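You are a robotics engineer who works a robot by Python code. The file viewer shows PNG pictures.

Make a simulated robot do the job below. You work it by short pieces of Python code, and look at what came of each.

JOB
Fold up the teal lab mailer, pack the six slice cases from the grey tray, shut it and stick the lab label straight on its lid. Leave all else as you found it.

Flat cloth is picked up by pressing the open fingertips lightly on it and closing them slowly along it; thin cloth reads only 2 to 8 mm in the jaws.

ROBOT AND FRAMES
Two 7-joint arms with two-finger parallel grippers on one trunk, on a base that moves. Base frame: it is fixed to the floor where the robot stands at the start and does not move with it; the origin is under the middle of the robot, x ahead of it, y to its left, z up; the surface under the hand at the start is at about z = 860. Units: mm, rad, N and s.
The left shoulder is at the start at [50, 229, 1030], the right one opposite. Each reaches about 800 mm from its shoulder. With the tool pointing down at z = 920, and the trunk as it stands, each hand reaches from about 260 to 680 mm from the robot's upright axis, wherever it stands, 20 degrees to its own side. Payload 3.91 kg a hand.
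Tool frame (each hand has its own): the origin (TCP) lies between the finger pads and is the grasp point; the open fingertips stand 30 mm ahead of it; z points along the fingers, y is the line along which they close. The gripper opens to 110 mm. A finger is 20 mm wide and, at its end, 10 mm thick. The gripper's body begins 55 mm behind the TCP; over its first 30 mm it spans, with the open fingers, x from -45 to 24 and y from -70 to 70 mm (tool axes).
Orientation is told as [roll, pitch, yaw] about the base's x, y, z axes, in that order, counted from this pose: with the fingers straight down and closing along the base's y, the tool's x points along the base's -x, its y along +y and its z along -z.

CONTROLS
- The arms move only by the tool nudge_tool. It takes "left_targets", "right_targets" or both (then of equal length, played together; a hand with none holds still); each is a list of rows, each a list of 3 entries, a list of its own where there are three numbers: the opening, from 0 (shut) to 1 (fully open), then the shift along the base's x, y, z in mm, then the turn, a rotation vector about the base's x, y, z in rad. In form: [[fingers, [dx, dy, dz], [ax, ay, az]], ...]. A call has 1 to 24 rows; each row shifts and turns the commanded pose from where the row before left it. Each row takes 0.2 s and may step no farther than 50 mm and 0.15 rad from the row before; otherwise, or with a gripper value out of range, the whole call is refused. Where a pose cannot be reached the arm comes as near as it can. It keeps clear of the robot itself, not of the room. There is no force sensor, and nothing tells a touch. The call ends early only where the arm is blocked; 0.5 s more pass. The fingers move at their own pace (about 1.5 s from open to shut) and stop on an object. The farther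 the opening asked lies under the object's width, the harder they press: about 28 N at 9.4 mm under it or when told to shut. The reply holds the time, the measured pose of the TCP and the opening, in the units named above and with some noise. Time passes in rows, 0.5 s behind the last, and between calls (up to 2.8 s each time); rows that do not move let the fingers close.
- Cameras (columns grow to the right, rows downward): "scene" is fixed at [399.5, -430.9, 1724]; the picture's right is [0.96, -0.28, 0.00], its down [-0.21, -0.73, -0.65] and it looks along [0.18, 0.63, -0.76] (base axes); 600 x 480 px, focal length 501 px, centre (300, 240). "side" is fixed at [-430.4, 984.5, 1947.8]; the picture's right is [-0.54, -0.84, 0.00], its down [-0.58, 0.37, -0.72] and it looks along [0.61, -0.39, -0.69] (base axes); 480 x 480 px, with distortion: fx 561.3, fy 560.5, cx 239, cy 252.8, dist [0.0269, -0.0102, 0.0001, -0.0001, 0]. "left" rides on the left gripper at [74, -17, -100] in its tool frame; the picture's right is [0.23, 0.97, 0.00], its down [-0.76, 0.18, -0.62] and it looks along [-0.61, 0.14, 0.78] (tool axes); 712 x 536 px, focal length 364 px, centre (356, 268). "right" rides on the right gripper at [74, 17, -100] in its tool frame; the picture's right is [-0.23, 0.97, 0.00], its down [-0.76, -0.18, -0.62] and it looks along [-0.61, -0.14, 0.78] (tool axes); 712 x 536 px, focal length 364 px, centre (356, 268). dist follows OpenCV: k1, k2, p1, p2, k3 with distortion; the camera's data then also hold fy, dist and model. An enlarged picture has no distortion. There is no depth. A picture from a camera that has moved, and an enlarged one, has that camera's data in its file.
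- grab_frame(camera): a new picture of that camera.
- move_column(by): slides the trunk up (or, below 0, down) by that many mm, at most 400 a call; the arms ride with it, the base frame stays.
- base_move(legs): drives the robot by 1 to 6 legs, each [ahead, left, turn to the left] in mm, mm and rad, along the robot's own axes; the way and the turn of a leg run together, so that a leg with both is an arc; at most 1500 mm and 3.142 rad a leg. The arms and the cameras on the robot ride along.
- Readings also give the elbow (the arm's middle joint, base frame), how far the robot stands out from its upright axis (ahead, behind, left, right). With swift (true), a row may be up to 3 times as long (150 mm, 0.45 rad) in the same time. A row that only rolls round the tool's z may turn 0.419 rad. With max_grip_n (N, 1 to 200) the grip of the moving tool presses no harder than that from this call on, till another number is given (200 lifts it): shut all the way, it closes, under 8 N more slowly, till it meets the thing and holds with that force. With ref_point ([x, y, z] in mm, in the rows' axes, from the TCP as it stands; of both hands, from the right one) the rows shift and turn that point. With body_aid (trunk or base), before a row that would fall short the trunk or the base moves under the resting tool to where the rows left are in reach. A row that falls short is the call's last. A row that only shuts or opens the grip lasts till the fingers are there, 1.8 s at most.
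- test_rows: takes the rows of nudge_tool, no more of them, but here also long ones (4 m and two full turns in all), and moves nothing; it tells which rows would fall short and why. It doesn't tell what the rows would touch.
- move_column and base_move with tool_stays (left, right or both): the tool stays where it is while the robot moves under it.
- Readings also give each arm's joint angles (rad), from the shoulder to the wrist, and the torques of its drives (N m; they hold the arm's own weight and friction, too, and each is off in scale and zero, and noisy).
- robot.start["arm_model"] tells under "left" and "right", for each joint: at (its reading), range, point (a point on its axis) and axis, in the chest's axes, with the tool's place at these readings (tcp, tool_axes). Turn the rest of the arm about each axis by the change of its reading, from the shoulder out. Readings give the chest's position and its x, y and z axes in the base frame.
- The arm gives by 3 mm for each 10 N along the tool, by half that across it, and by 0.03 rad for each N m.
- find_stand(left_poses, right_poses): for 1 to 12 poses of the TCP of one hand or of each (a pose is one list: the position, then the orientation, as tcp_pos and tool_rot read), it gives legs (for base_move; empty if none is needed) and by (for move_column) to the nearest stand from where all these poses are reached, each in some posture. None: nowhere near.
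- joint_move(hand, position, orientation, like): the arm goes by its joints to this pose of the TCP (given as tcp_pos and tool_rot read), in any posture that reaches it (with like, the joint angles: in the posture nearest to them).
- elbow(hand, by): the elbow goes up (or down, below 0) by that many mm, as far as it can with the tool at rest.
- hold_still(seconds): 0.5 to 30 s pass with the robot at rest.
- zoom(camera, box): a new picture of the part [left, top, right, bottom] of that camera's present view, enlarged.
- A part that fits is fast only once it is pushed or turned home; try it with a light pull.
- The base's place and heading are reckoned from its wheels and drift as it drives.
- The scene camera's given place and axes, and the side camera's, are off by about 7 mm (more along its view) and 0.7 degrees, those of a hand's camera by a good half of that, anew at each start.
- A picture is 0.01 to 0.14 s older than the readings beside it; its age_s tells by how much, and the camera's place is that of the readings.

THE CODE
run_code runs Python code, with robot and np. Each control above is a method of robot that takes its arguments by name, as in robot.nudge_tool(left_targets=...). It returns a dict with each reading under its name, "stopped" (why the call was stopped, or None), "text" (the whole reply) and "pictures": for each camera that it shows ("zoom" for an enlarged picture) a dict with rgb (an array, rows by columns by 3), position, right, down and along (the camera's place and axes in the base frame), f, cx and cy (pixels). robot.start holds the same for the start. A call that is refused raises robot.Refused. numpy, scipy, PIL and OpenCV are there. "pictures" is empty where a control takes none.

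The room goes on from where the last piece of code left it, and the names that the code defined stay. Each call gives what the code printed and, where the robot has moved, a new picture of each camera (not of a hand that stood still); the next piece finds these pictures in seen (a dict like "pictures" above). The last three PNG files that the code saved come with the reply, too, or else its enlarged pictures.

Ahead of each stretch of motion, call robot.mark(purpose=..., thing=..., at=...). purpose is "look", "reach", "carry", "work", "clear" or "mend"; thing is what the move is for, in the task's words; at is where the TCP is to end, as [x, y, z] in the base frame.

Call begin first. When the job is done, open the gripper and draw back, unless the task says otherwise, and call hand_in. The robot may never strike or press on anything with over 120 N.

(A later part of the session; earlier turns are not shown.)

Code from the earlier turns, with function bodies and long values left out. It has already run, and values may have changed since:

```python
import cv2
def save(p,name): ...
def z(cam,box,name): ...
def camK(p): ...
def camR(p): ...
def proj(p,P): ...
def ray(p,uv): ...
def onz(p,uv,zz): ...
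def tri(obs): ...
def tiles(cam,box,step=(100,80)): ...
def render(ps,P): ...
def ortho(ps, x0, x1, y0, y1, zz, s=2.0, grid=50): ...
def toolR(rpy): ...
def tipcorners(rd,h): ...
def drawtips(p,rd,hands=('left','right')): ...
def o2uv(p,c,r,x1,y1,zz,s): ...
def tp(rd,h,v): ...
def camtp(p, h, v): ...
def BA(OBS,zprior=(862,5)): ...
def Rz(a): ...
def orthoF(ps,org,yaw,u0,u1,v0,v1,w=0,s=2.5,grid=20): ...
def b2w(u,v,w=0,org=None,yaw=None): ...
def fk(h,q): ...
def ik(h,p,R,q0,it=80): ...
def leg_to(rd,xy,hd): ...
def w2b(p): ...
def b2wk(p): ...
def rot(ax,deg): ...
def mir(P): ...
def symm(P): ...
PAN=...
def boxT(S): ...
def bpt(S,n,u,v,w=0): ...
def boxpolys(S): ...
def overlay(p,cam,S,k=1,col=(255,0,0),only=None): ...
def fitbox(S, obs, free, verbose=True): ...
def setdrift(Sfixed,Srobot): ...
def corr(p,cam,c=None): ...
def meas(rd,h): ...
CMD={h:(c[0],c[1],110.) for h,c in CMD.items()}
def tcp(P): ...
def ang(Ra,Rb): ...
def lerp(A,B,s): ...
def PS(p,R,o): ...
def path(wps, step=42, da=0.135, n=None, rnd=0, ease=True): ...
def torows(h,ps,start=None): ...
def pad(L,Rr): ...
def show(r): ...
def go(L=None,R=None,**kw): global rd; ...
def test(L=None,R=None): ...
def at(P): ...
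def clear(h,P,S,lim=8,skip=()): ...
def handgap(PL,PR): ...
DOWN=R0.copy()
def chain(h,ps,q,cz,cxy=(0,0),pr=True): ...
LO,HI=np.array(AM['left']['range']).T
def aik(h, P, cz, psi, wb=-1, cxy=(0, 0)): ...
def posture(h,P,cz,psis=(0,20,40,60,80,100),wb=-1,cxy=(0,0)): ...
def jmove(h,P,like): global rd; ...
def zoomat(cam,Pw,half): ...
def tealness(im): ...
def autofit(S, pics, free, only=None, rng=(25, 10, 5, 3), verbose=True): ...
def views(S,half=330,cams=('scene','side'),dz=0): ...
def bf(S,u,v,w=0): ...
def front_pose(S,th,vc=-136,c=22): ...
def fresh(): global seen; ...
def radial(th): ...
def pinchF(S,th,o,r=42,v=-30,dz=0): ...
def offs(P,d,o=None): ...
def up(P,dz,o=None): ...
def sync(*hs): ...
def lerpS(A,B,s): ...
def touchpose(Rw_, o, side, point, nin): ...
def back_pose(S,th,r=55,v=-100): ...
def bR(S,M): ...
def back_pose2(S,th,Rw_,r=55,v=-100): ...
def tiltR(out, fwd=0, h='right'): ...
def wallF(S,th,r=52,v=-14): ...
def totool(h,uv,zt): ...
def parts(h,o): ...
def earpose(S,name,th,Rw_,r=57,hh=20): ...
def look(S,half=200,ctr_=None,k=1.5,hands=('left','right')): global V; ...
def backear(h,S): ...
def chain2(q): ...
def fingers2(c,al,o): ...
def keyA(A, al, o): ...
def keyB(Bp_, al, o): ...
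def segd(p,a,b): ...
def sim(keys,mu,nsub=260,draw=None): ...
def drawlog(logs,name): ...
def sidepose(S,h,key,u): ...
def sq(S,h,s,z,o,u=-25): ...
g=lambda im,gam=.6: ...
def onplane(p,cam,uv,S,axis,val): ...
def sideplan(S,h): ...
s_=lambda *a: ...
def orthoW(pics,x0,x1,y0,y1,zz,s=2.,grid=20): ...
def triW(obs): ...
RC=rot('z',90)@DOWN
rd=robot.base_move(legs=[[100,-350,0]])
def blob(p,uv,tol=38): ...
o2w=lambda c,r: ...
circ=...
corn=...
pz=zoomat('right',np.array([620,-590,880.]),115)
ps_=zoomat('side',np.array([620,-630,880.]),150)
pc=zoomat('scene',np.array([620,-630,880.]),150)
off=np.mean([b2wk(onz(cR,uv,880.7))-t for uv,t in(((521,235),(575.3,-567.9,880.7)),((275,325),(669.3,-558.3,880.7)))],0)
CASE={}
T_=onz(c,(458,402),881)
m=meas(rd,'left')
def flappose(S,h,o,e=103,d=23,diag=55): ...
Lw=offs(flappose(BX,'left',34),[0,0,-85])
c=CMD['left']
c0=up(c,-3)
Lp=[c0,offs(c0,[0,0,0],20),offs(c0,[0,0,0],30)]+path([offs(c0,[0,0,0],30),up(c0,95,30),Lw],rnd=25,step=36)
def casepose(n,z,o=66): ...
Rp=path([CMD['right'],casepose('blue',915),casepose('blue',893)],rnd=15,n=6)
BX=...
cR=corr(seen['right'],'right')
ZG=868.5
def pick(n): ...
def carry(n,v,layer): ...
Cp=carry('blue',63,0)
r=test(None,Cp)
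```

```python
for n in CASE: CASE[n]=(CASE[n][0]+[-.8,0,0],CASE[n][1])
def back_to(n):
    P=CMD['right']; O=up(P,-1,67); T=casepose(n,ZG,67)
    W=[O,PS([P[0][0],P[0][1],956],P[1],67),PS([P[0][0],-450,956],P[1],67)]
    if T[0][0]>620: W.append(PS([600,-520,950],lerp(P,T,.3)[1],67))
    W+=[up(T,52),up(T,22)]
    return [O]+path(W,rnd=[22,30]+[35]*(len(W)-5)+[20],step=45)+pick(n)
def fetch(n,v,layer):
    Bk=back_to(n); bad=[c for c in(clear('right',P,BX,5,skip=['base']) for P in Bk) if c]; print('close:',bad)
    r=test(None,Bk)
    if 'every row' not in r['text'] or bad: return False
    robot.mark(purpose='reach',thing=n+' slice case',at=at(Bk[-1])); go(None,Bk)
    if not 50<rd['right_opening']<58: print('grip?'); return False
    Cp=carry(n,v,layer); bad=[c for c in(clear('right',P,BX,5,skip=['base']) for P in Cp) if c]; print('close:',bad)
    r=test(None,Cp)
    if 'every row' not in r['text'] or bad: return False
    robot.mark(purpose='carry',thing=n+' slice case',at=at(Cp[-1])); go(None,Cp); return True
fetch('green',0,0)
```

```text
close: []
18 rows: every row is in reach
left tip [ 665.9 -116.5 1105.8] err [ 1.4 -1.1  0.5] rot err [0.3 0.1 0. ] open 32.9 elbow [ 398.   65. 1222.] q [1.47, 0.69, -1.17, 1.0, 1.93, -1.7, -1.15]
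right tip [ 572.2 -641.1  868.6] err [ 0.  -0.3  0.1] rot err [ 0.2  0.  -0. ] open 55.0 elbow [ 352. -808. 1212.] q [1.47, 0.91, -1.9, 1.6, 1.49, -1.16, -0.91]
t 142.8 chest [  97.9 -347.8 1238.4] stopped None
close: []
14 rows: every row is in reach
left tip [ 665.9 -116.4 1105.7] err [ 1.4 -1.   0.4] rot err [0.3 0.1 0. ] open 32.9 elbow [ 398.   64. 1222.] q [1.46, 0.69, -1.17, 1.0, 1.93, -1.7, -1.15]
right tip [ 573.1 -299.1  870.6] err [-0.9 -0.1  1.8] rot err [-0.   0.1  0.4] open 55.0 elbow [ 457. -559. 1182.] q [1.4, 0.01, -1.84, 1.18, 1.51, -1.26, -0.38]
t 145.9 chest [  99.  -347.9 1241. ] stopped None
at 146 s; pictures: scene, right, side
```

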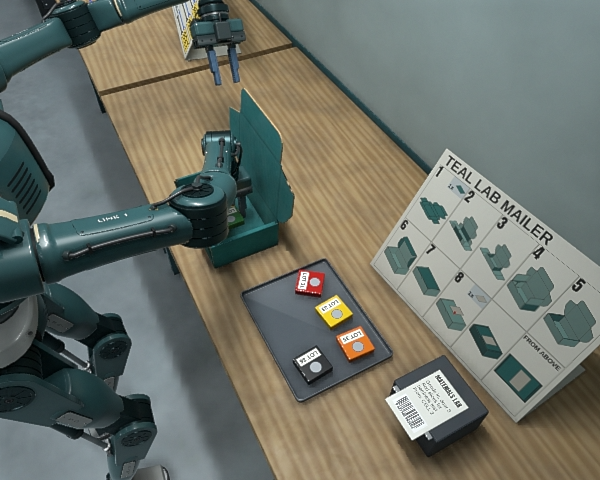

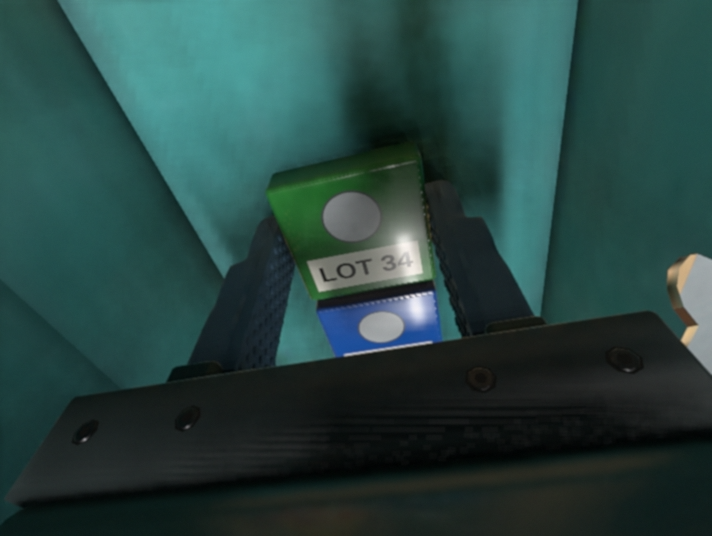

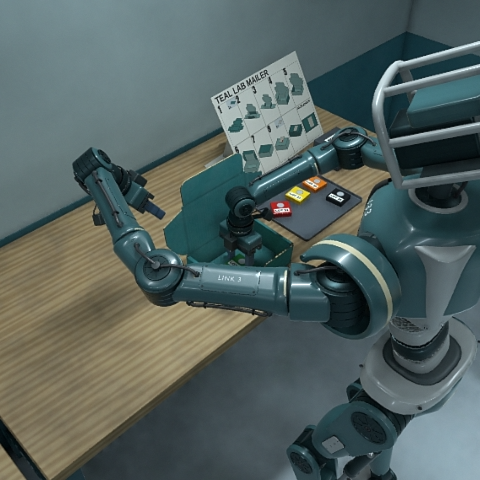

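```python
if fetch('black',-63,0): fetch('red',62,1)
```

```text
close: []
18 rows: every row is in reach
left tip [ 666.  -116.6 1105.8] err [ 1.5 -1.1  0.5] rot err [0.3 0.1 0. ] open 32.9 elbow [ 398.   68. 1219.] q [1.48, 0.69, -1.18, 1.0, 1.94, -1.7, -1.15]
right tip [ 572.1 -723.2  868.2] err [-1.2 -0.6 -0.3] rot err [0.2 0.1 0.2] open 55.0 elbow [ 321. -835. 1210.] q [1.46, 1.04, -1.88, 1.51, 1.54, -1.15, -1.19]
t 150.7 chest [  97.5 -348.7 1238. ] stopped None
close: []
14 rows: every row is in reach
left tip [ 666.  -116.5 1105.7] err [ 1.5 -1.   0.4] rot err [0.3 0.1 0. ] open 32.9 elbow [ 398.   68. 1219.] q [1.47, 0.69, -1.18, 1.0, 1.94, -1.7, -1.15]
right tip [ 574.2 -361.8  870.4] err [0.  0.2 1.6] rot err [ 0.2  0.1 -0. ] open 55.0 elbow [ 451. -620. 1189.] q [1.42, 0.2, -1.85, 1.36, 1.49, -1.24, -0.38]
t 153.8 chest [  97.6 -348.7 1238. ] stopped None
close: []
15 rows: every row is in reach
left tip [ 665.9 -116.5 1105.8] err [ 1.4 -1.1  0.5] rot err [0.3 0.1 0. ] open 32.9 elbow [ 394.   66. 1222.] q [1.47, 0.69, -1.17, 1.0, 1.94, -1.7, -1.16]
right tip [ 655.4 -552.2  868.5] err [-0.5  1.5  0. ] rot err [0.1 0.1 0.2] open 55.0 elbow [ 424. -715. 1190.] q [1.41, 0.53, -1.8, 1.18, 1.56, -1.23, -0.27]
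t 158.2 chest [  99.5 -348.  1240.4] stopped None
close: []
15 rows: every row is in reach
left tip [ 666.1 -116.4 1105.7] err [ 1.6 -0.9  0.4] rot err [0.3 0.1 0. ] open 32.9 elbow [ 394.   66. 1225.] q [1.46, 0.69, -1.18, 1.0, 1.94, -1.7, -1.16]
right tip [ 572.7 -235.7  888.7] err [-1.1  1.3  1.9] rot err [ 0.3  0.1 -0.1] open 55.0 elbow [ 442. -498. 1186.] q [1.38, -0.19, -1.79, 0.96, 1.53, -1.31, -0.4]
t 161.5 chest [  98.  -348.9 1242.9] stopped None
at 162 s; pictures: scene, right, side
```

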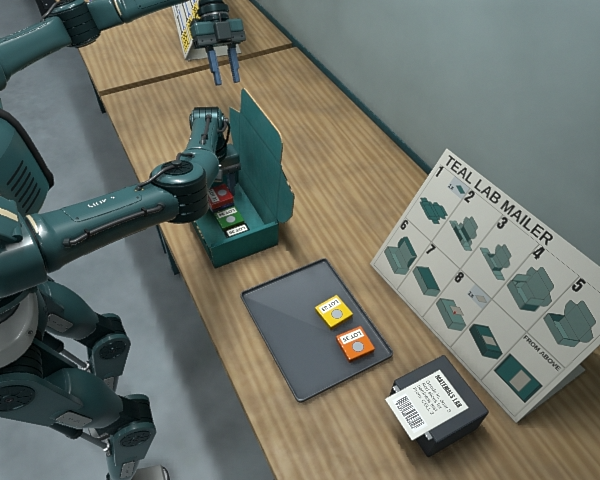

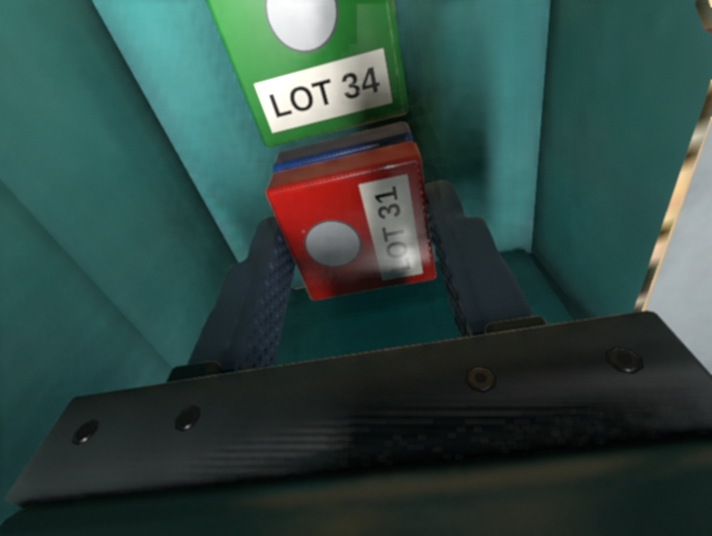

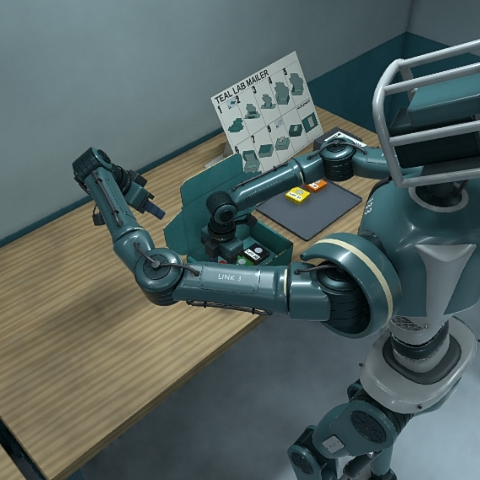

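```python
import inspect
ok=fetch('yellow',0,1); print(ok)
look(BX,200)
```

```text
close: []
18 rows: every row is in reach
left tip [ 666.1 -116.5 1105.8] err [ 1.6 -1.   0.5] rot err [0.3 0.1 0. ] open 32.9 elbow [ 401.   64. 1222.] q [1.48, 0.69, -1.18, 0.99, 1.95, -1.7, -1.15]
right tip [ 666.3 -640.6  869. ] err [ 0.9 -1.3  0.5] rot err [ 0.2 -0.1  0. ] open 55.0 elbow [ 406. -748. 1194.] q [1.42, 0.65, -1.82, 1.1, 1.62, -1.21, -1.23]
t 166.4 chest [  98.7 -348.5 1234.3] stopped None
close: []
14 rows: every row is in reach
left tip [ 666.1 -116.4 1106.1] err [ 1.6 -0.9  0.8] rot err [0.3 0.1 0. ] open 32.9 elbow [ 399.   66. 1221.] q [1.48, 0.69, -1.18, 0.99, 1.95, -1.7, -1.16]
right tip [ 575.  -298.   886.8] err [1. 1. 0.] rot err [0.2 0.1 0.3] open 55.0 elbow [ 458. -563. 1194.] q [1.44, 0.02, -1.82, 1.21, 1.54, -1.28, -0.36]
t 169.5 chest [  97.  -347.3 1238. ] stopped None
True
at 170 s; pictures: scene, right, side, a1.png, a2.png
```

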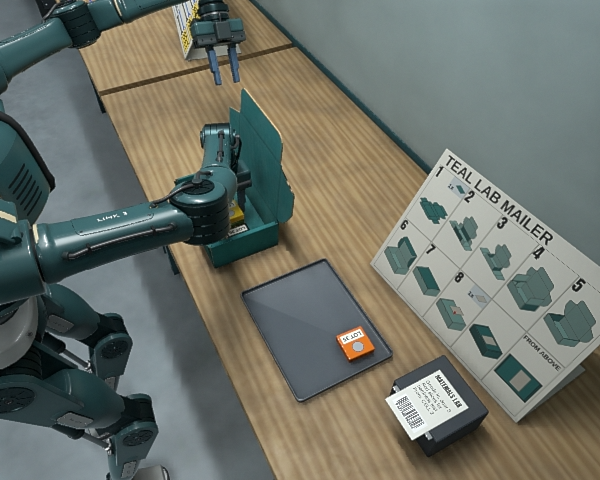

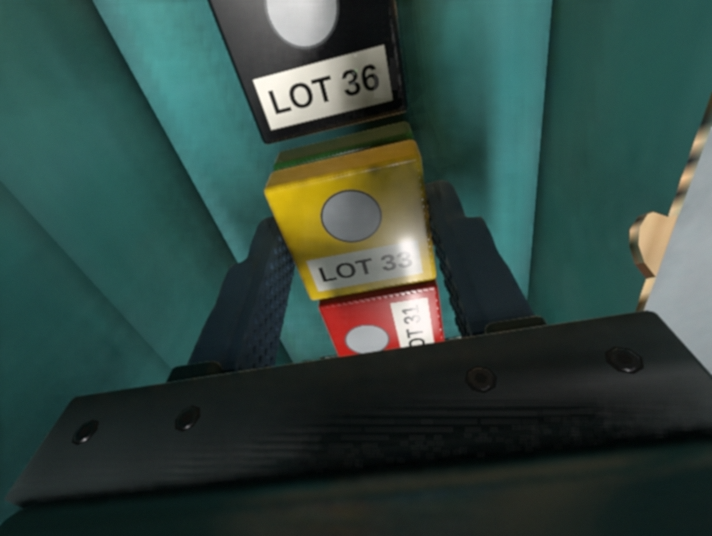

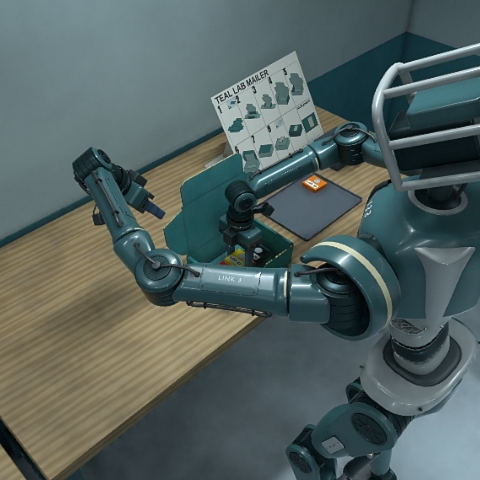

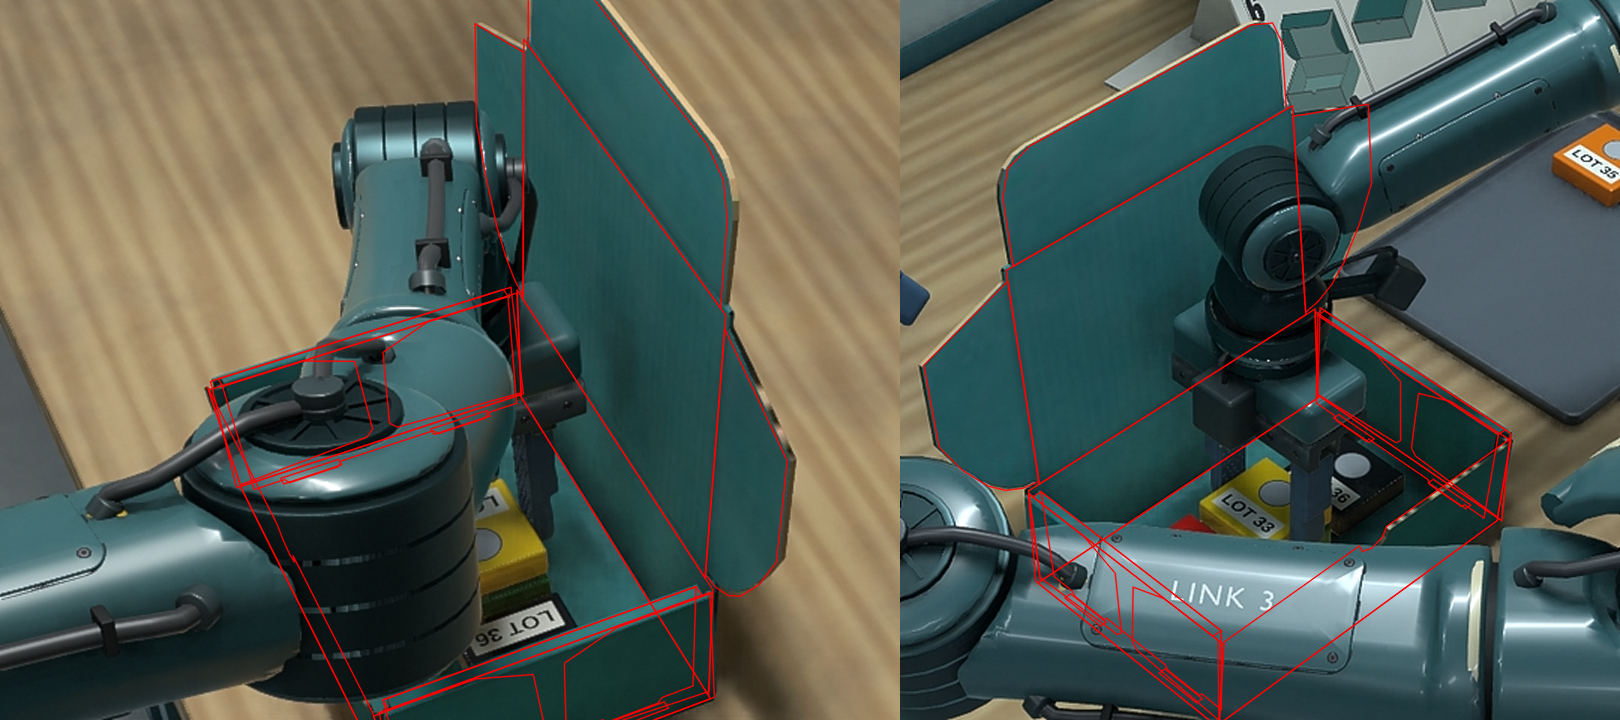

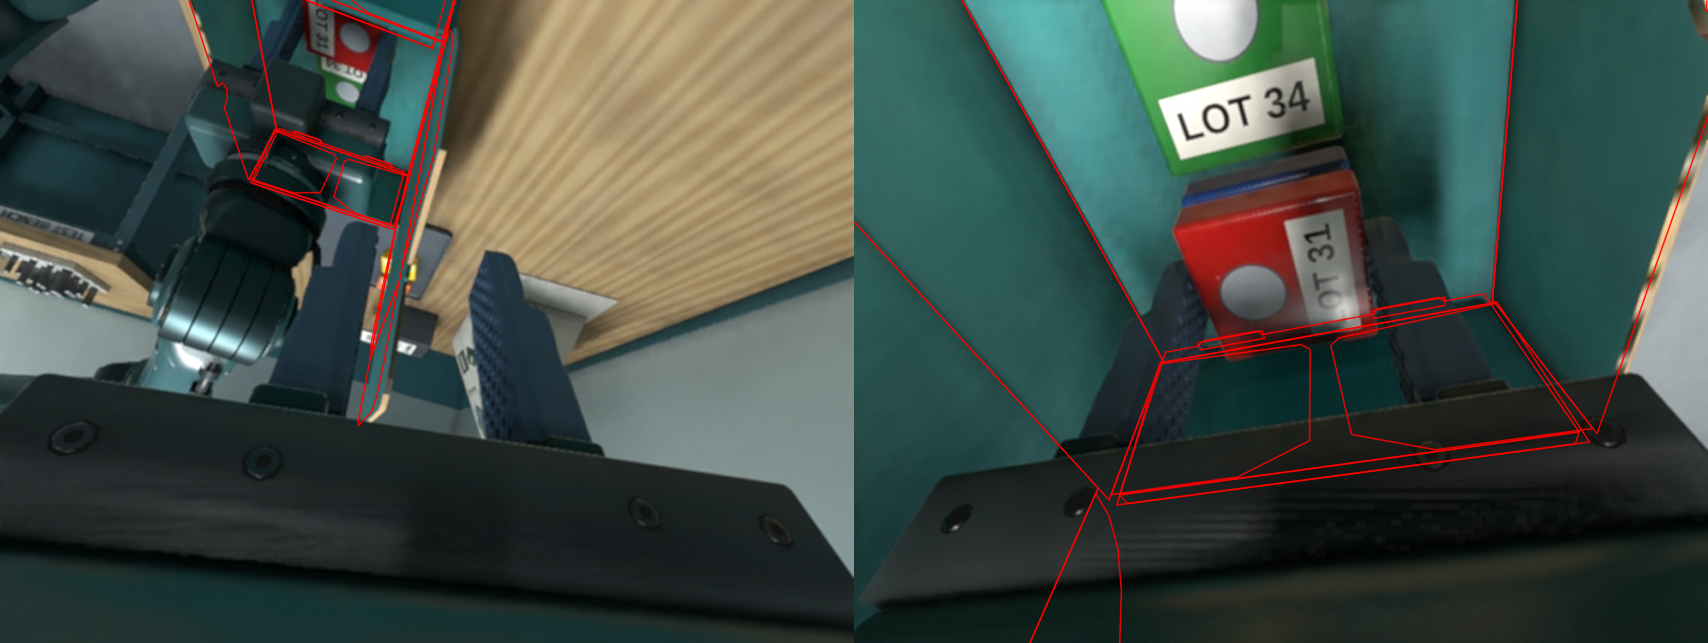

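```python
ok=fetch('orange',-63,1); print(ok)
look(BX,200)
```

```text
close: []
18 rows: every row is in reach
left tip [ 666.1 -116.5 1105.8] err [ 1.6 -1.   0.5] rot err [0.3 0.1 0. ] open 32.9 elbow [ 398.   65. 1219.] q [1.46, 0.68, -1.16, 0.99, 1.92, -1.71, -1.15]
right tip [ 667.1 -721.5  870.3] err [ 0.2 -0.6  1.8] rot err [ 0.3 -0.1 -0.1] open 55.0 elbow [ 386. -773. 1187.] q [1.38, 0.74, -1.76, 0.98, 1.64, -1.23, -1.3]
t 174.3 chest [  97.1 -347.3 1238.3] stopped None
close: []
14 rows: every row is in reach
left tip [ 665.7 -116.9 1105.7] err [ 1.2 -1.4  0.4] rot err [0.3 0.1 0. ] open 32.9 elbow [ 398.   62. 1219.] q [1.45, 0.68, -1.13, 1.0, 1.91, -1.72, -1.15]
right tip [ 573.1 -362.3  886.8] err [-1.1 -0.4  0. ] rot err [0.1 0.1 0.2] open 55.0 elbow [ 454. -626. 1194.] q [1.45, 0.22, -1.82, 1.39, 1.5, -1.28, -0.37]
t 177.4 chest [  98.4 -348.  1239.4] stopped None
True
at 177 s; pictures: scene, right, side, a1.png, a2.png
```

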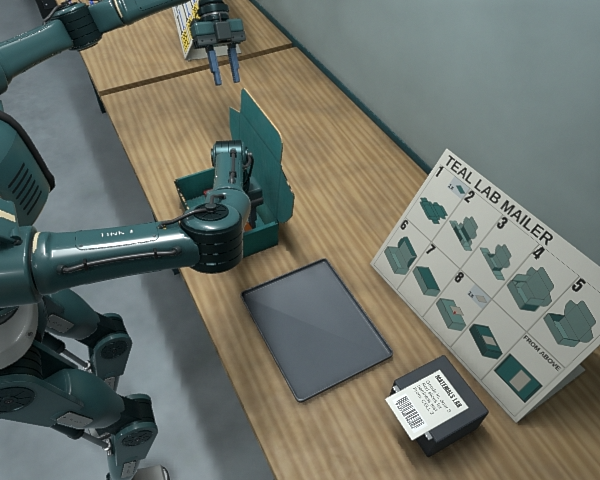

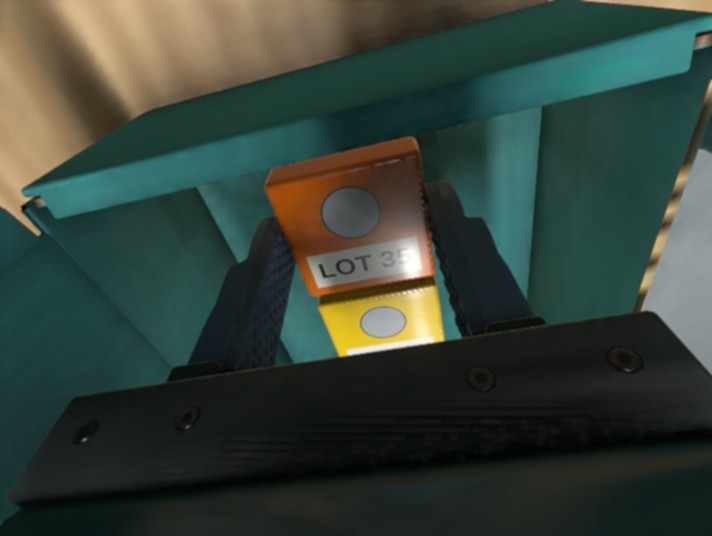

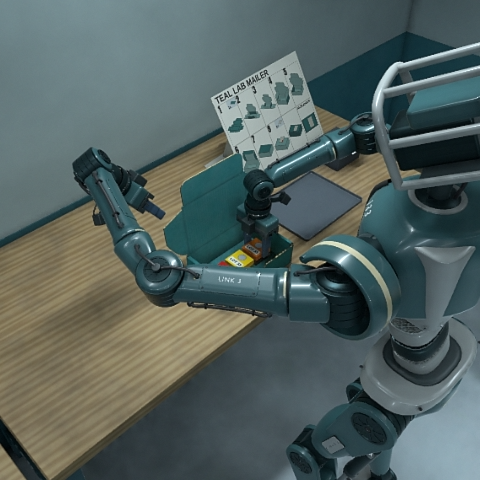

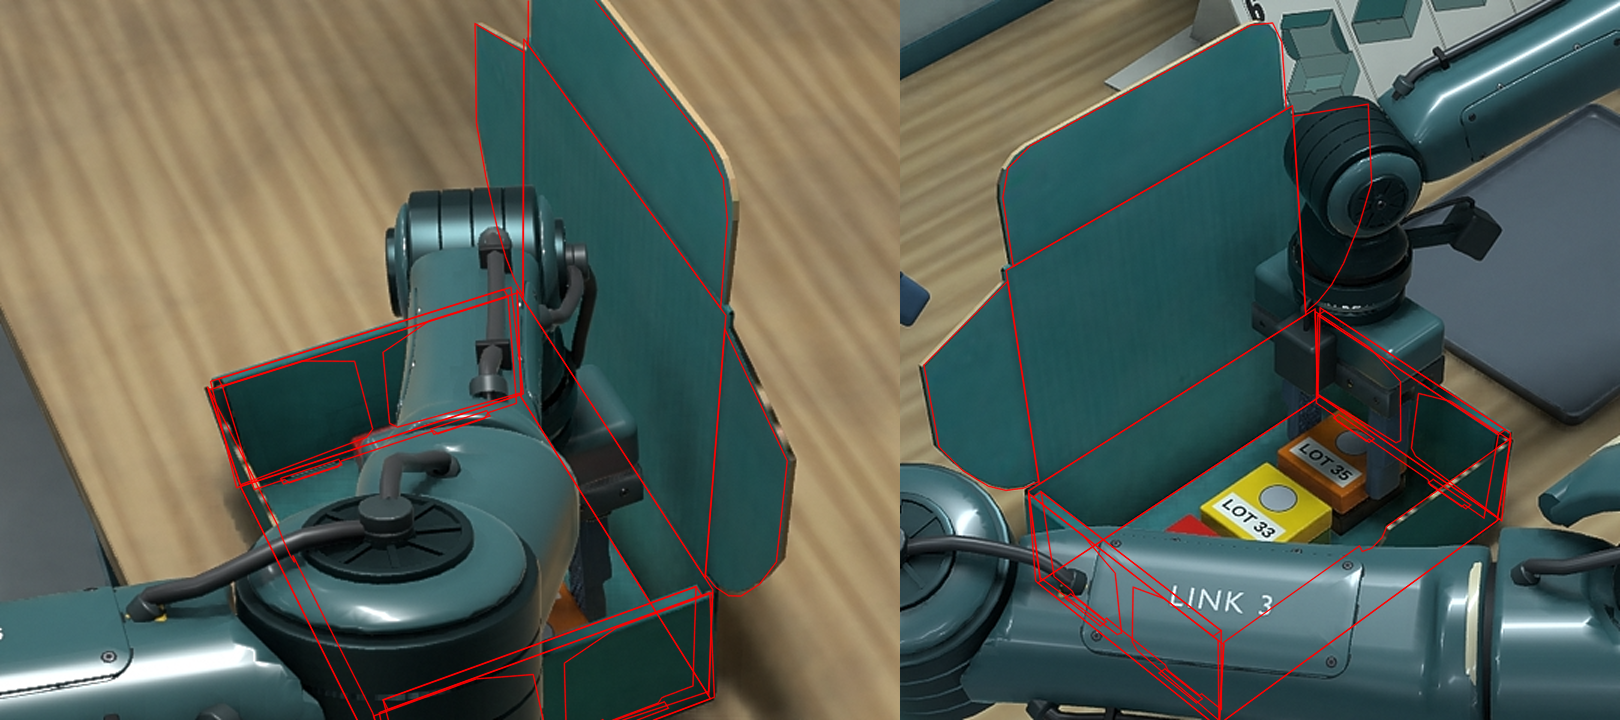

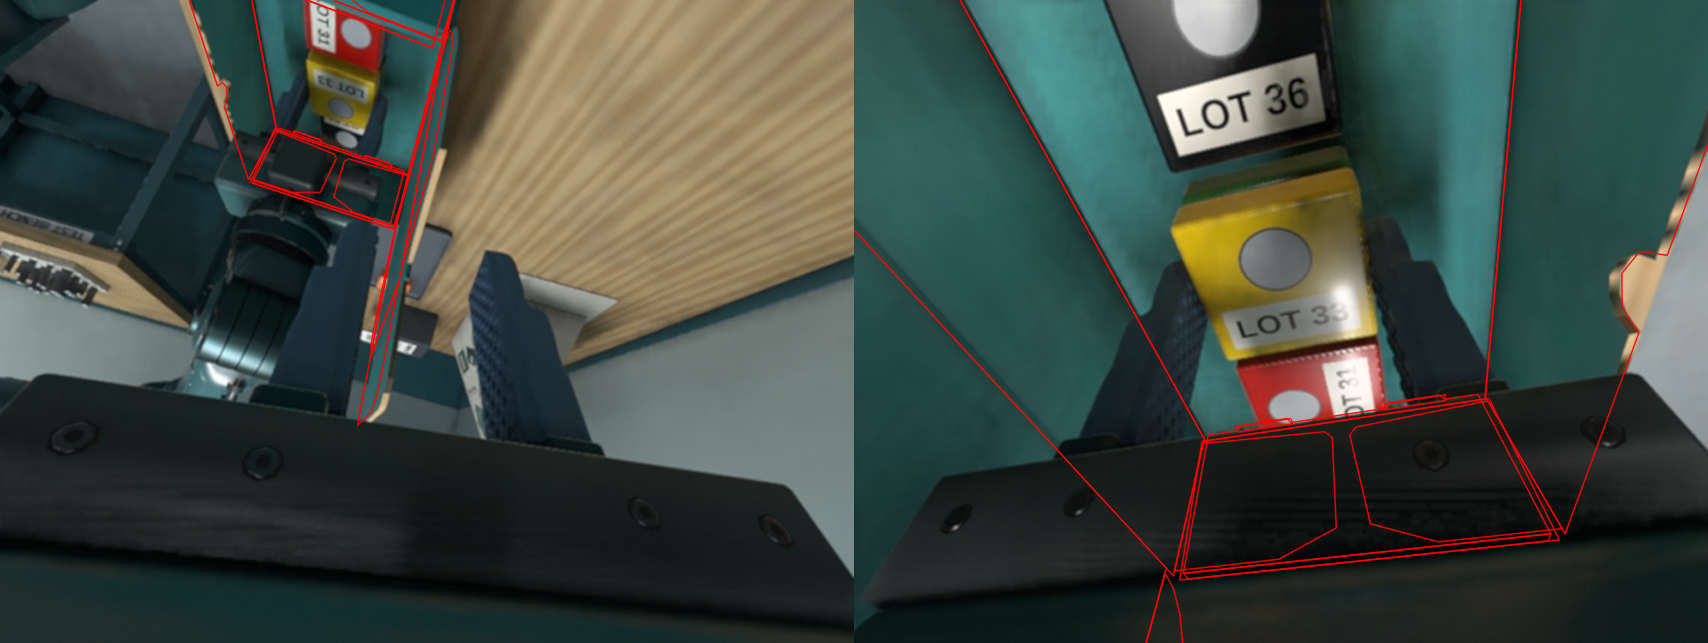

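```python
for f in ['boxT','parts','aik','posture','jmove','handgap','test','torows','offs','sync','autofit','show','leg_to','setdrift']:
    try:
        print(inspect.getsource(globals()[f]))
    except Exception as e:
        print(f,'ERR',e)
print({k:(np.round(v,1).tolist() if not isinstance(v,dict) else v) for k,v in PAN.items() if k in('lid','tuck','flapL','front','back','inL','brL')})
z=robot.zoom(camera='scene',box=[370,215,570,415])
save(z['pictures']['zoom']['rgb'],'a1.png')
```

```text
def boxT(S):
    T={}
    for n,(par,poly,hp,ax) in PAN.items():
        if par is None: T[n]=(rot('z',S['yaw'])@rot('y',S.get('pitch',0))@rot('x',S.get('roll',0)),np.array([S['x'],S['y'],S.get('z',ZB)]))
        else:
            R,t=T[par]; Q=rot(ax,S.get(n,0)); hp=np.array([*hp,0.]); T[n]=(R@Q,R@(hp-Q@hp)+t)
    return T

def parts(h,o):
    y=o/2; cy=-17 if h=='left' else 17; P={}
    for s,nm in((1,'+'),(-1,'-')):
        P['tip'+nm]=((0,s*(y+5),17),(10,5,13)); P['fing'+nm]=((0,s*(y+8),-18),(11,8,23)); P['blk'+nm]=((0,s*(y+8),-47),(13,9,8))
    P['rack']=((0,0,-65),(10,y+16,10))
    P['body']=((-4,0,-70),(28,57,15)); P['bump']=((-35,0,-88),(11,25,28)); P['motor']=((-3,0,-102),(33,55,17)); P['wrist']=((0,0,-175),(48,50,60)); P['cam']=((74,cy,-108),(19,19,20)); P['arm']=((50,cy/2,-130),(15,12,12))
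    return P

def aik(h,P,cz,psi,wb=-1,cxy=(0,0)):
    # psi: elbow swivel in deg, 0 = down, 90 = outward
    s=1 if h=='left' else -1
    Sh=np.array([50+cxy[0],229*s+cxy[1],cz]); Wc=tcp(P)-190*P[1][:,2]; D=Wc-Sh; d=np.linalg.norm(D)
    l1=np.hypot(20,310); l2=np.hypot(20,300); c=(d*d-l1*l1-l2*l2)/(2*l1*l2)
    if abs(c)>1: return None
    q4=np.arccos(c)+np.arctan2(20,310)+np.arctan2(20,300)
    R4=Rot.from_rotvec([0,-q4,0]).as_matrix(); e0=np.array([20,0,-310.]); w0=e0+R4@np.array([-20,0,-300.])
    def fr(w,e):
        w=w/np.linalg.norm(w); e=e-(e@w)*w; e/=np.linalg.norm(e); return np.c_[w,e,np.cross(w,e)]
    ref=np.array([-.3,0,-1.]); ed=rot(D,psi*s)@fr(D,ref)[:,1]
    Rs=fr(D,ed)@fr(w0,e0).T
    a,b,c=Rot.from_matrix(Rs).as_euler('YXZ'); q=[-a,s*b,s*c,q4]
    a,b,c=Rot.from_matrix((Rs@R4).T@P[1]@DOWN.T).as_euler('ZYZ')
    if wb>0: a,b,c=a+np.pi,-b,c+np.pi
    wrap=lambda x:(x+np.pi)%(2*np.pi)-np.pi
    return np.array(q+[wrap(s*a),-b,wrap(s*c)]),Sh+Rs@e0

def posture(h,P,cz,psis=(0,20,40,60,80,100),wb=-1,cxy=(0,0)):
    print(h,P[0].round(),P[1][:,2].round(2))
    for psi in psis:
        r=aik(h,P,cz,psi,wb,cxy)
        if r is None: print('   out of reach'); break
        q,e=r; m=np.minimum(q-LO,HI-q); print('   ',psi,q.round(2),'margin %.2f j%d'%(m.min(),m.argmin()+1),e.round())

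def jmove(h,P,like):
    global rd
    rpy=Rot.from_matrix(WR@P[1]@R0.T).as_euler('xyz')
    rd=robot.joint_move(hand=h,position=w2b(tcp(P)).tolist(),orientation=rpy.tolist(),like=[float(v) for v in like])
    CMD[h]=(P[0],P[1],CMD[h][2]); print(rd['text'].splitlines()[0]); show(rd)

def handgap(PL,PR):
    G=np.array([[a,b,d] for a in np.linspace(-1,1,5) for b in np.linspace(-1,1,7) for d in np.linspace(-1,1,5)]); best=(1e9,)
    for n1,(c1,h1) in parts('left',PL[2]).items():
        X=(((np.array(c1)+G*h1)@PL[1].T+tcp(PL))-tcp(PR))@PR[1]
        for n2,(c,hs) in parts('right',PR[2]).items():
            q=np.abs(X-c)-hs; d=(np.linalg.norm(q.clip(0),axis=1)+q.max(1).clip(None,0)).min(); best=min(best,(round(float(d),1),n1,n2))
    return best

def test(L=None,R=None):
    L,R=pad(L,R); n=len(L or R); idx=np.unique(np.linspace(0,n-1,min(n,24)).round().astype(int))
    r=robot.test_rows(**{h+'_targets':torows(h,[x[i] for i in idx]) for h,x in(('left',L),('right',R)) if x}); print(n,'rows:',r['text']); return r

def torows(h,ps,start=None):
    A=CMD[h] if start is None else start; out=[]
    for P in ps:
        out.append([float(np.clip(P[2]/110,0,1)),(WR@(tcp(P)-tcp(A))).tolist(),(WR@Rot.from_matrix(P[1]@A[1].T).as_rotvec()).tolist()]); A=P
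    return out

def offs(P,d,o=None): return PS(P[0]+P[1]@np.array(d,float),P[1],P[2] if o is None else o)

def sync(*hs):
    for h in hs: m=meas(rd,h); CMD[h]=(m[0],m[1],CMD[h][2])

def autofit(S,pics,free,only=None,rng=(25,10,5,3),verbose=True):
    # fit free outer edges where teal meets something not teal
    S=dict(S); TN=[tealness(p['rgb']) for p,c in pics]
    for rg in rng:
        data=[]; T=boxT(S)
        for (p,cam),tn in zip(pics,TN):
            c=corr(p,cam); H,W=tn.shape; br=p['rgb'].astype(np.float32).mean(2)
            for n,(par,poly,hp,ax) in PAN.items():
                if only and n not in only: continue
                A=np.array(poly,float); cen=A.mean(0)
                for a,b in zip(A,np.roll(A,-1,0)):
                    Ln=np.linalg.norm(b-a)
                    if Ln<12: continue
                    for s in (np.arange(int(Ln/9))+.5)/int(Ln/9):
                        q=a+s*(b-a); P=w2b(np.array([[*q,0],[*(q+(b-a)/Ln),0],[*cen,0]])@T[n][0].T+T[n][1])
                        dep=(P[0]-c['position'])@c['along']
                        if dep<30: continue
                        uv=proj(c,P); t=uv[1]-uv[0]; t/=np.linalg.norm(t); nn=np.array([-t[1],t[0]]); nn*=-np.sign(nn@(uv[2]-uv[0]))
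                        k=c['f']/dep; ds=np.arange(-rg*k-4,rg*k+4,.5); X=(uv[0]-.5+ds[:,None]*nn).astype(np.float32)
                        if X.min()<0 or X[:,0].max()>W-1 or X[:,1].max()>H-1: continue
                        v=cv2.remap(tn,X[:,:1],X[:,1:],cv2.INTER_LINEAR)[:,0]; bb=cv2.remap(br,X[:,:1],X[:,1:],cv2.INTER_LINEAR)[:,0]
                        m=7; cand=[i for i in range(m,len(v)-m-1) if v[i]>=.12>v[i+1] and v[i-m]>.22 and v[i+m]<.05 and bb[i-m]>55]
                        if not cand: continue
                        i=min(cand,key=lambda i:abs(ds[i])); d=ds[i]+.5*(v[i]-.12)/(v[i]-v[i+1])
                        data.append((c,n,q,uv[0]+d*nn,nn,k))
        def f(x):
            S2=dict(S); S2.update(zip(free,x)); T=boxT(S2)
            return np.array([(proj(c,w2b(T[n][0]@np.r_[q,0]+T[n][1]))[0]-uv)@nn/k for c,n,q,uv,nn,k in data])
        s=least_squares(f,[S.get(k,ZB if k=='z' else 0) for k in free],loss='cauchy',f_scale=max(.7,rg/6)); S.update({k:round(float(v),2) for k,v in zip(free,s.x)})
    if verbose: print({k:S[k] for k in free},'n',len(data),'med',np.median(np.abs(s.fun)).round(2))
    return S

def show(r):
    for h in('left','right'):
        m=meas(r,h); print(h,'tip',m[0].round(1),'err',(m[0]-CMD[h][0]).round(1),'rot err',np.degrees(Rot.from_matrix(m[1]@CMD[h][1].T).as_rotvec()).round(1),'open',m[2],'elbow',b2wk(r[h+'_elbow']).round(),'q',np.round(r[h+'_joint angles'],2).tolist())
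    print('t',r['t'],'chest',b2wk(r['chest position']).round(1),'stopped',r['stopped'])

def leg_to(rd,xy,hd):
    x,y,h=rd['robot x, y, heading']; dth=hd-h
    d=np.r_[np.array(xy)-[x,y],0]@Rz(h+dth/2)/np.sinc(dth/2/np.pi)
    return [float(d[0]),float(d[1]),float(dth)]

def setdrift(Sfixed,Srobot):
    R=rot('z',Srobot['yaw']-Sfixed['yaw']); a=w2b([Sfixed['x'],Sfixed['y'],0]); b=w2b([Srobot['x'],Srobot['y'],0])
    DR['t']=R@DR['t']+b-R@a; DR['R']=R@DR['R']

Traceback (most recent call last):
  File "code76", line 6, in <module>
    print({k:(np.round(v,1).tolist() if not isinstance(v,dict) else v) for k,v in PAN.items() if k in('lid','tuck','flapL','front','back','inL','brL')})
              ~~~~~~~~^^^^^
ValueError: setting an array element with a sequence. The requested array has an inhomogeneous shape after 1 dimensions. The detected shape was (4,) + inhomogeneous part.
at 177 s; pictures: none, as the robot has not moved
```

```python
for k,v in PAN.items():
    if k in('base','lid','tuck','flapL','front','back','inL','brL','outL'): print(k,v)
print(LO,HI)
z=robot.zoom(camera='scene',box=[375,225,555,415])
save(z['pictures']['zoom']['rgb'],'a1.png')
print(rd['text'])
```

```text
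base (None, [(-76, 117), (76, 117), (76, -117), (-76, -117)], None, None)
front ('base', [(-76, 115), (-147, 115), (-147, 11), (-140, 8), (-137, 0.1), (-137, -0.1), (-140, -8), (-147, -11), (-147, -115), (-76, -115)], (-76, 0), (0, 1, 0))
back ('base', [(76, 115), (147, 115), (147, -115), (76, -115)], (76, 0), (0, -1, 0))
lid ('back', [(147, 107), (296, 107), (296, -107), (147, -107)], (147, 0), (0, -1, 0))
tuck ('lid', [(296, 102), (340, 102), (355, 96), (361, 80), (361, -80), (355, -96), (340, -102), (296, -102)], (296, 0), (0, -1, 0))
flapL ('lid', [(149, 107), (151, 118), (157, 130), (167, 141), (188, 156), (212, 168), (268, 168), (289, 107)], (0, 107), (1, 0, 0))
outL ('base', [(-78, 117), (-78, 189), (78, 189), (78, 117)], (0, 117), (1, 0, 0))
brL ('outL', [(-74, 189), (-74, 195), (74, 195), (74, 189)], (0, 189), (1, 0, 0))
inL ('brL', [(-74, 195), (-71, 264), (-55, 264), (-53, 267), (-27, 267), (-25, 264), (25, 264), (27, 267), (53, 267), (55, 264), (71, 264), (74, 195)], (0, 195), (1, 0, 0))
[-1.15192 -0.40143 -2.56563  0.03491 -2.86234 -2.00713 -3.00197] [2.96706 2.56563 2.56563 2.51327 2.86234 2.00713 3.00197]
t: 177.4
left_tcp_pos: [509.4, 619.9, 1130.2]
left_tool_rot: [-0.14, -0.601, -1.282]
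left_opening: 32.9
left_joint angles: [1.45, 0.681, -1.133, 0.995, 1.909, -1.717, -1.148]
left_joint torques: [19.52, 0.62, 3.15, 1.09, 0.62, 0.07, 0.04]
left_elbow: [211.7, 723.9, 1218.6]
right_tcp_pos: [469.0, 343.5, 916.8]
right_tool_rot: [0.002, -0.001, 1.78]
right_opening: 55.0
right_joint angles: [1.447, 0.216, -1.822, 1.393, 1.499, -1.278, -0.37]
right_joint torques: [13.48, -0.82, 5.6, -0.16, 0.02, 0.03, -0.01]
right_elbow: [405.2, 61.7, 1193.8]
right joints allow a turn about the tool's z of: [3.316, -2.618]
trunk travel left (down, up): [-455.0, 48.0]
robot x, y, heading: [4.2, 263.7, 0.205]
stands out: [638.0, 295.0, 478.0, 343.0]
chest position: [1.1, 261.8, 1239.4]
chest axes: [[0.9786, 0.2056, -0.0001], [-0.2056, 0.9786, 0.0], [0.0001, 0.0, 1.0]]
at 177 s; pictures: a1.png
```

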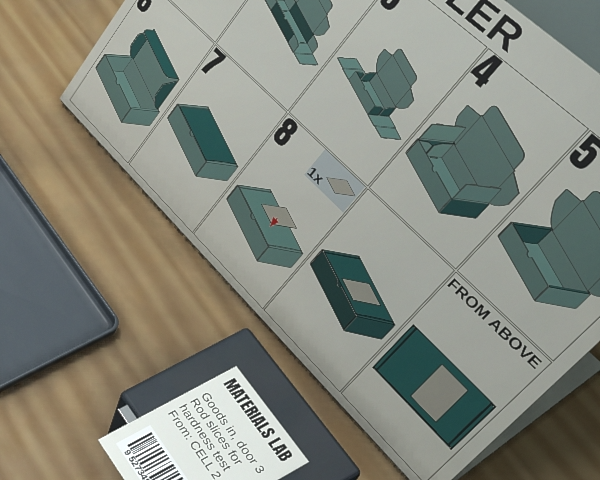

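```python
FP=dict(e=109,d=27,diag=53)
def SS(**k): S=dict(BX); S.update(k); return S
def stA(fl,beta,S0=None):
    S=dict(S0 or BX); S.update(flapL=fl,flapR=fl,lid=beta+90-S['back']); return S
cxy=(98,-348)
for fl,be in[(0,-5.5),(50,-3),(100,10),(100,30),(97,52)]:
    S=stA(fl,be)
    for h in('left','right'):
        P=flappose(S,h,2.7,**FP); print(fl,be,clear(h,P,S,8,skip=['flap'+h[0].upper()])); posture(h,P,1239,psis=(20,40,60,80,100),cxy=cxy)
S=stA(97,52)
for t in(20,40,50,60,65,70,75):
    S['tuck']=t; print(t,clear('left',flappose(S,'left',2.7,**FP),S,10,skip=['flapL']))
```

```text
0 -5.5 {}
left [ 660. -165. 1042.] [-0.07 -0.6  -0.79]
    20 [ 0.98  0.34 -0.25  1.14  1.17 -1.98 -1.13] margin 0.03 j6 [ 403.  -19. 1092.]
    40 [ 1.06  0.51 -0.58  1.14  1.48 -1.79 -1.08] margin 0.21 j6 [ 397.   23. 1120.]
    60 [ 1.22  0.64 -0.96  1.14  1.77 -1.6  -1.09] margin 0.40 j6 [ 394.   54. 1160.]
    80 [ 1.44  0.72 -1.4   1.14  2.07 -1.43 -1.16] margin 0.58 j6 [ 393.   69. 1209.]
    100 [ 1.68  0.71 -1.85  1.14  2.39 -1.28 -1.28] margin 0.47 j5 [ 396.   67. 1260.]
0 -5.5 {}
right [ 661. -433. 1042.] [-0.08  0.6  -0.79]
    20 [ 0.98  0.16 -0.3   1.17  1.09 -1.91 -1.  ] margin 0.10 j6 [ 414. -622. 1085.]
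    40 [ 1.07  0.33 -0.62  1.17  1.4  -1.73 -0.94] margin 0.28 j6 [ 416. -668. 1111.]
    60 [ 1.22  0.47 -0.97  1.17  1.69 -1.53 -0.93] margin 0.48 j6 [ 418. -702. 1151.]
    80 [ 1.42  0.54 -1.36  1.17  1.98 -1.34 -0.98] margin 0.66 j6 [ 421. -720. 1200.]
    100 [ 1.64  0.54 -1.77  1.17  2.31 -1.18 -1.09] margin 0.56 j5 [ 423. -721. 1253.]
50 -3 {}
left [ 634. -173. 1044.] [ 0.42 -0.39 -0.82]
    20 [ 0.63  0.34 -0.17  1.87  0.78 -1.82 -0.19] margin 0.19 j6 [ 338.  -19. 1014.]
    40 [ 0.73  0.6  -0.42  1.87  1.01 -1.6  -0.01] margin 0.41 j6 [ 334.   50. 1056.]
    60 [ 0.93  0.83 -0.78  1.87  1.2  -1.34  0.12] margin 0.64 j4 [ 333.  100. 1120.]
    80 [ 1.32  0.97 -1.29  1.87  1.37 -1.07  0.2 ] margin 0.64 j4 [ 333.  127. 1196.]
    100 [ 1.81  0.96 -1.92  1.87  1.55 -0.79  0.24] margin 0.64 j4 [ 336.  125. 1277.]
50 -3 {}
right [ 635. -424. 1044.] [ 0.42  0.39 -0.82]
    20 [ 0.68  0.13 -0.32  1.84  0.59 -1.82 -0.08] margin 0.19 j6 [ 357. -610. 1011.]
    40 [ 0.8   0.37 -0.57  1.84  0.83 -1.64  0.13] margin 0.37 j6 [ 370. -680. 1048.]
    60 [ 1.01  0.58 -0.89  1.84  1.03 -1.41  0.3 ] margin 0.59 j6 [ 381. -734. 1106.]
    80 [ 1.31  0.71 -1.29  1.84  1.2  -1.16  0.43] margin 0.67 j4 [ 389. -764. 1180.]
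    100 [ 1.67  0.72 -1.74  1.84  1.35 -0.89  0.53] margin 0.67 j4 [ 392. -767. 1260.]
100 10 {}
left [ 603. -195. 1037.] [ 0.72  0.11 -0.68]
    20 [ 0.41  0.1  -0.43  2.18 -0.18 -1.82  0.54] margin 0.19 j6 [287. -96. 962.]
    40 [ 0.57  0.36 -0.64  2.18  0.05 -1.84  0.86] margin 0.17 j6 [319. -20. 999.]
    60 [ 0.81  0.58 -0.92  2.18  0.28 -1.78  1.18] margin 0.22 j6 [ 350.   38. 1062.]
    80 [ 1.15  0.72 -1.3   2.18  0.48 -1.67  1.48] margin 0.33 j4 [ 375.   71. 1143.]
    100 [ 1.56  0.73 -1.75  2.18  0.64 -1.5   1.74] margin 0.33 j4 [ 392.   74. 1232.]
100 10 {}
right [ 603. -403. 1037.] [ 0.72 -0.1  -0.68]
    20 [ 0.46 -0.11 -0.63  2.02 -0.39 -1.83  0.63] margin 0.18 j6 [ 300. -532.  972.]
    40 [ 0.66  0.11 -0.83  2.02 -0.12 -1.9   0.93] margin 0.11 j6 [ 348. -596. 1002.]
    60 [ 0.9   0.28 -1.07  2.02  0.17 -1.89  1.25] margin 0.11 j6 [ 390. -646. 1057.]
    80 [ 1.18  0.38 -1.36  2.02  0.43 -1.81  1.55] margin 0.20 j6 [ 423. -675. 1131.]
    100 [ 1.5   0.4  -1.67  2.02  0.65 -1.65  1.81] margin 0.36 j6 [ 440. -679. 1215.]
100 30 {}
left [ 570. -195. 1015.] [ 0.91  0.11 -0.4 ]
    20 [ 0.03  0.21 -0.53  2.32 -0.51 -1.31  0.73] margin 0.19 j4 [174. -64. 934.]
    40 [ 0.23  0.47 -0.75  2.32 -0.44 -1.45  1.03] margin 0.19 j4 [226.   8. 967.]
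    60 [ 0.52  0.66 -1.06  2.32 -0.32 -1.58  1.33] margin 0.19 j4 [ 284.   58. 1023.]
    80 [ 0.92  0.76 -1.47  2.32 -0.18 -1.66  1.64] margin 0.19 j4 [ 339.   80. 1096.]
    100 [ 1.34  0.72 -1.91  2.32 -0.02 -1.69  1.97] margin 0.19 j4 [ 386.   72. 1177.]
100 30 {}
right [ 571. -403. 1015.] [ 0.91 -0.1  -0.4 ]
    20 [ 0.16  0.03 -0.8   2.14 -0.73 -1.42  0.84] margin 0.37 j4 [ 211. -574.  935.]
    40 [ 0.4   0.22 -1.01  2.14 -0.58 -1.61  1.09] margin 0.37 j4 [ 277. -629.  961.]
    60 [ 0.68  0.35 -1.26  2.14 -0.39 -1.76  1.36] margin 0.25 j6 [ 341. -666. 1012.]
    80 [ 1.    0.4  -1.56  2.14 -0.16 -1.84  1.67] margin 0.16 j6 [ 396. -679. 1082.]
    100 [ 1.33  0.36 -1.85  2.14  0.09 -1.85  1.99] margin 0.15 j6 [ 435. -668. 1161.]
97 52 {}
left [ 545. -194.  980.] [ 1.    0.08 -0.02]
    20 [-0.27  0.31 -0.56  2.16 -1.21 -0.75  1.36] margin 0.36 j4 [ 86. -34. 947.]
    40 [-0.05  0.55 -0.82  2.16 -1.15 -1.04  1.51] margin 0.36 j4 [147.  30. 966.]
    60 [ 0.26  0.71 -1.18  2.16 -1.05 -1.31  1.66] margin 0.36 j4 [ 219.   69. 1003.]
    80 [ 0.67  0.76 -1.63  2.16 -0.92 -1.57  1.84] margin 0.36 j4 [ 294.   81. 1051.]
    100 [ 1.05  0.68 -2.06  2.16 -0.73 -1.8   2.05] margin 0.20 j6 [ 363.   62. 1106.]
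97 52 {}
right [ 546. -404.  980.] [ 1.   -0.07 -0.02]
    20 [-0.06  0.19 -0.87  2.   -1.31 -1.    1.36] margin 0.51 j4 [ 142. -620.  931.]
    40 [ 0.19  0.34 -1.13  2.   -1.17 -1.28  1.47] margin 0.51 j4 [ 212. -664.  948.]
    60 [ 0.49  0.42 -1.44  2.   -1.01 -1.54  1.61] margin 0.47 j6 [ 287. -687.  984.]
    80 [ 0.8   0.41 -1.77  2.   -0.81 -1.78  1.79] margin 0.23 j6 [ 355. -684. 1034.]
    100 [ 1.09  0.32 -2.07  2.   -0.55 -1.97  2.03] margin 0.04 j6 [ 410. -656. 1093.]
20 {}
40 {'tuck:body': 4.6, 'tuck:bump': 7.5}
50 {'tuck:body': 1.6, 'tuck:bump': 9.0}
60 {'tuck:fing-': 9.2, 'tuck:blk-': 5.5, 'tuck:body': 5.1}
65 {'tuck:fing+': 9.4, 'tuck:blk+': 7.4, 'tuck:fing-': 3.7, 'tuck:blk-': 0.8, 'tuck:body': 7.5}
70 {'tuck:fing+': 6.9, 'tuck:blk+': 6.7, 'tuck:fing-': -1.1, 'tuck:blk-': -1.0}
75 {'tuck:fing+': 5.2, 'tuck:blk+': 8.4, 'tuck:fing-': -4.7, 'tuck:blk-': 1.1}
at 177 s; pictures: none, as the robot has not moved
```

```python
FP=dict(e=107,d=29,diag=48)
S=stA(97,52)
for t in(30,40,50,60,65,70,75):
    S['tuck']=t; print(t,clear('left',flappose(S,'left',2.7,**FP),S,12,skip=['flapL']))
for be in(40,46,52,56):
    S=stA(98,be); print(be,clear('left',flappose(S,'left',2.7,**FP),S,20,skip=['flapL']))
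S=stA(0,-5.5)
P=CMD['right']; O=up(P,-1,67); G=flappose(S,'right',34,**FP); PRE=offs(G,[0,0,-55])
W=[O,PS([P[0][0],P[0][1],965],P[1],67),PS([585,-478,1075],G[1],40),PRE]
RP=[O]+path(W,rnd=[25,35],step=45)
for p in RP: print(p[0].round(),round(p[2]),clear('right',p,S,12,skip=['base']))
GL=flappose(S,'left',34,**FP); LP=path([CMD['left'],offs(GL,[0,0,-55])],n=4)
LP=[CMD['left']]*(len(RP)-4)+LP
for p in LP[-4:]: print(p[0].round(),clear('left',p,S,12))
test(LP,RP);
```

```text
30 {}
40 {'tuck:bump': 11.6}
50 {'tuck:body': 5.1, 'tuck:bump': 11.6}
60 {'tuck:body': 6.6}
65 {'tuck:fing-': 11.9, 'tuck:blk-': 9.5, 'tuck:body': 8.5}
70 {'tuck:blk+': 11.1, 'tuck:fing-': 6.7, 'tuck:blk-': 4.6, 'tuck:body': 10.9}
75 {'tuck:fing+': 8.9, 'tuck:blk+': 9.9, 'tuck:fing-': 2.2, 'tuck:blk-': 1.6}
40 {}
46 {}
52 {'table:cam': 14.9}
56 {'front:fing+': 15.3, 'front:blk+': 16.7, 'front:fing-': 17.3, 'front:blk-': 17.4, 'earFL:fing+': 17.3, 'earFL:blk+': 18.2, 'outL:fing+': 14.6, 'outL:blk+': 17.8, 'brL:fing+': 15.0, 'inL:fing+': 15.4, 'table:cam': -0.2}
[ 574. -362.  886.] 67 {}
[ 574. -362.  907.] 67 {}
[ 574. -363.  948.] 67 {}
[ 576. -379.  981.] 63 {}
[ 578. -398.  999.] 59 {}
[ 579. -418. 1018.] 54 {}
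[ 581. -438. 1037.] 49 {}
[ 584. -457. 1055.] 45 {}
[ 603. -474. 1074.] 39 {}
[ 644. -473. 1079.] 36 {}
[ 664. -471. 1081.] 34 {}
[ 664. -117. 1101.] {}
[ 664. -121. 1093.] {}
[ 663. -124. 1085.] {}
[ 663. -126. 1081.] {}
11 rows: every row is in reach
at 177 s; pictures: scene, side
```

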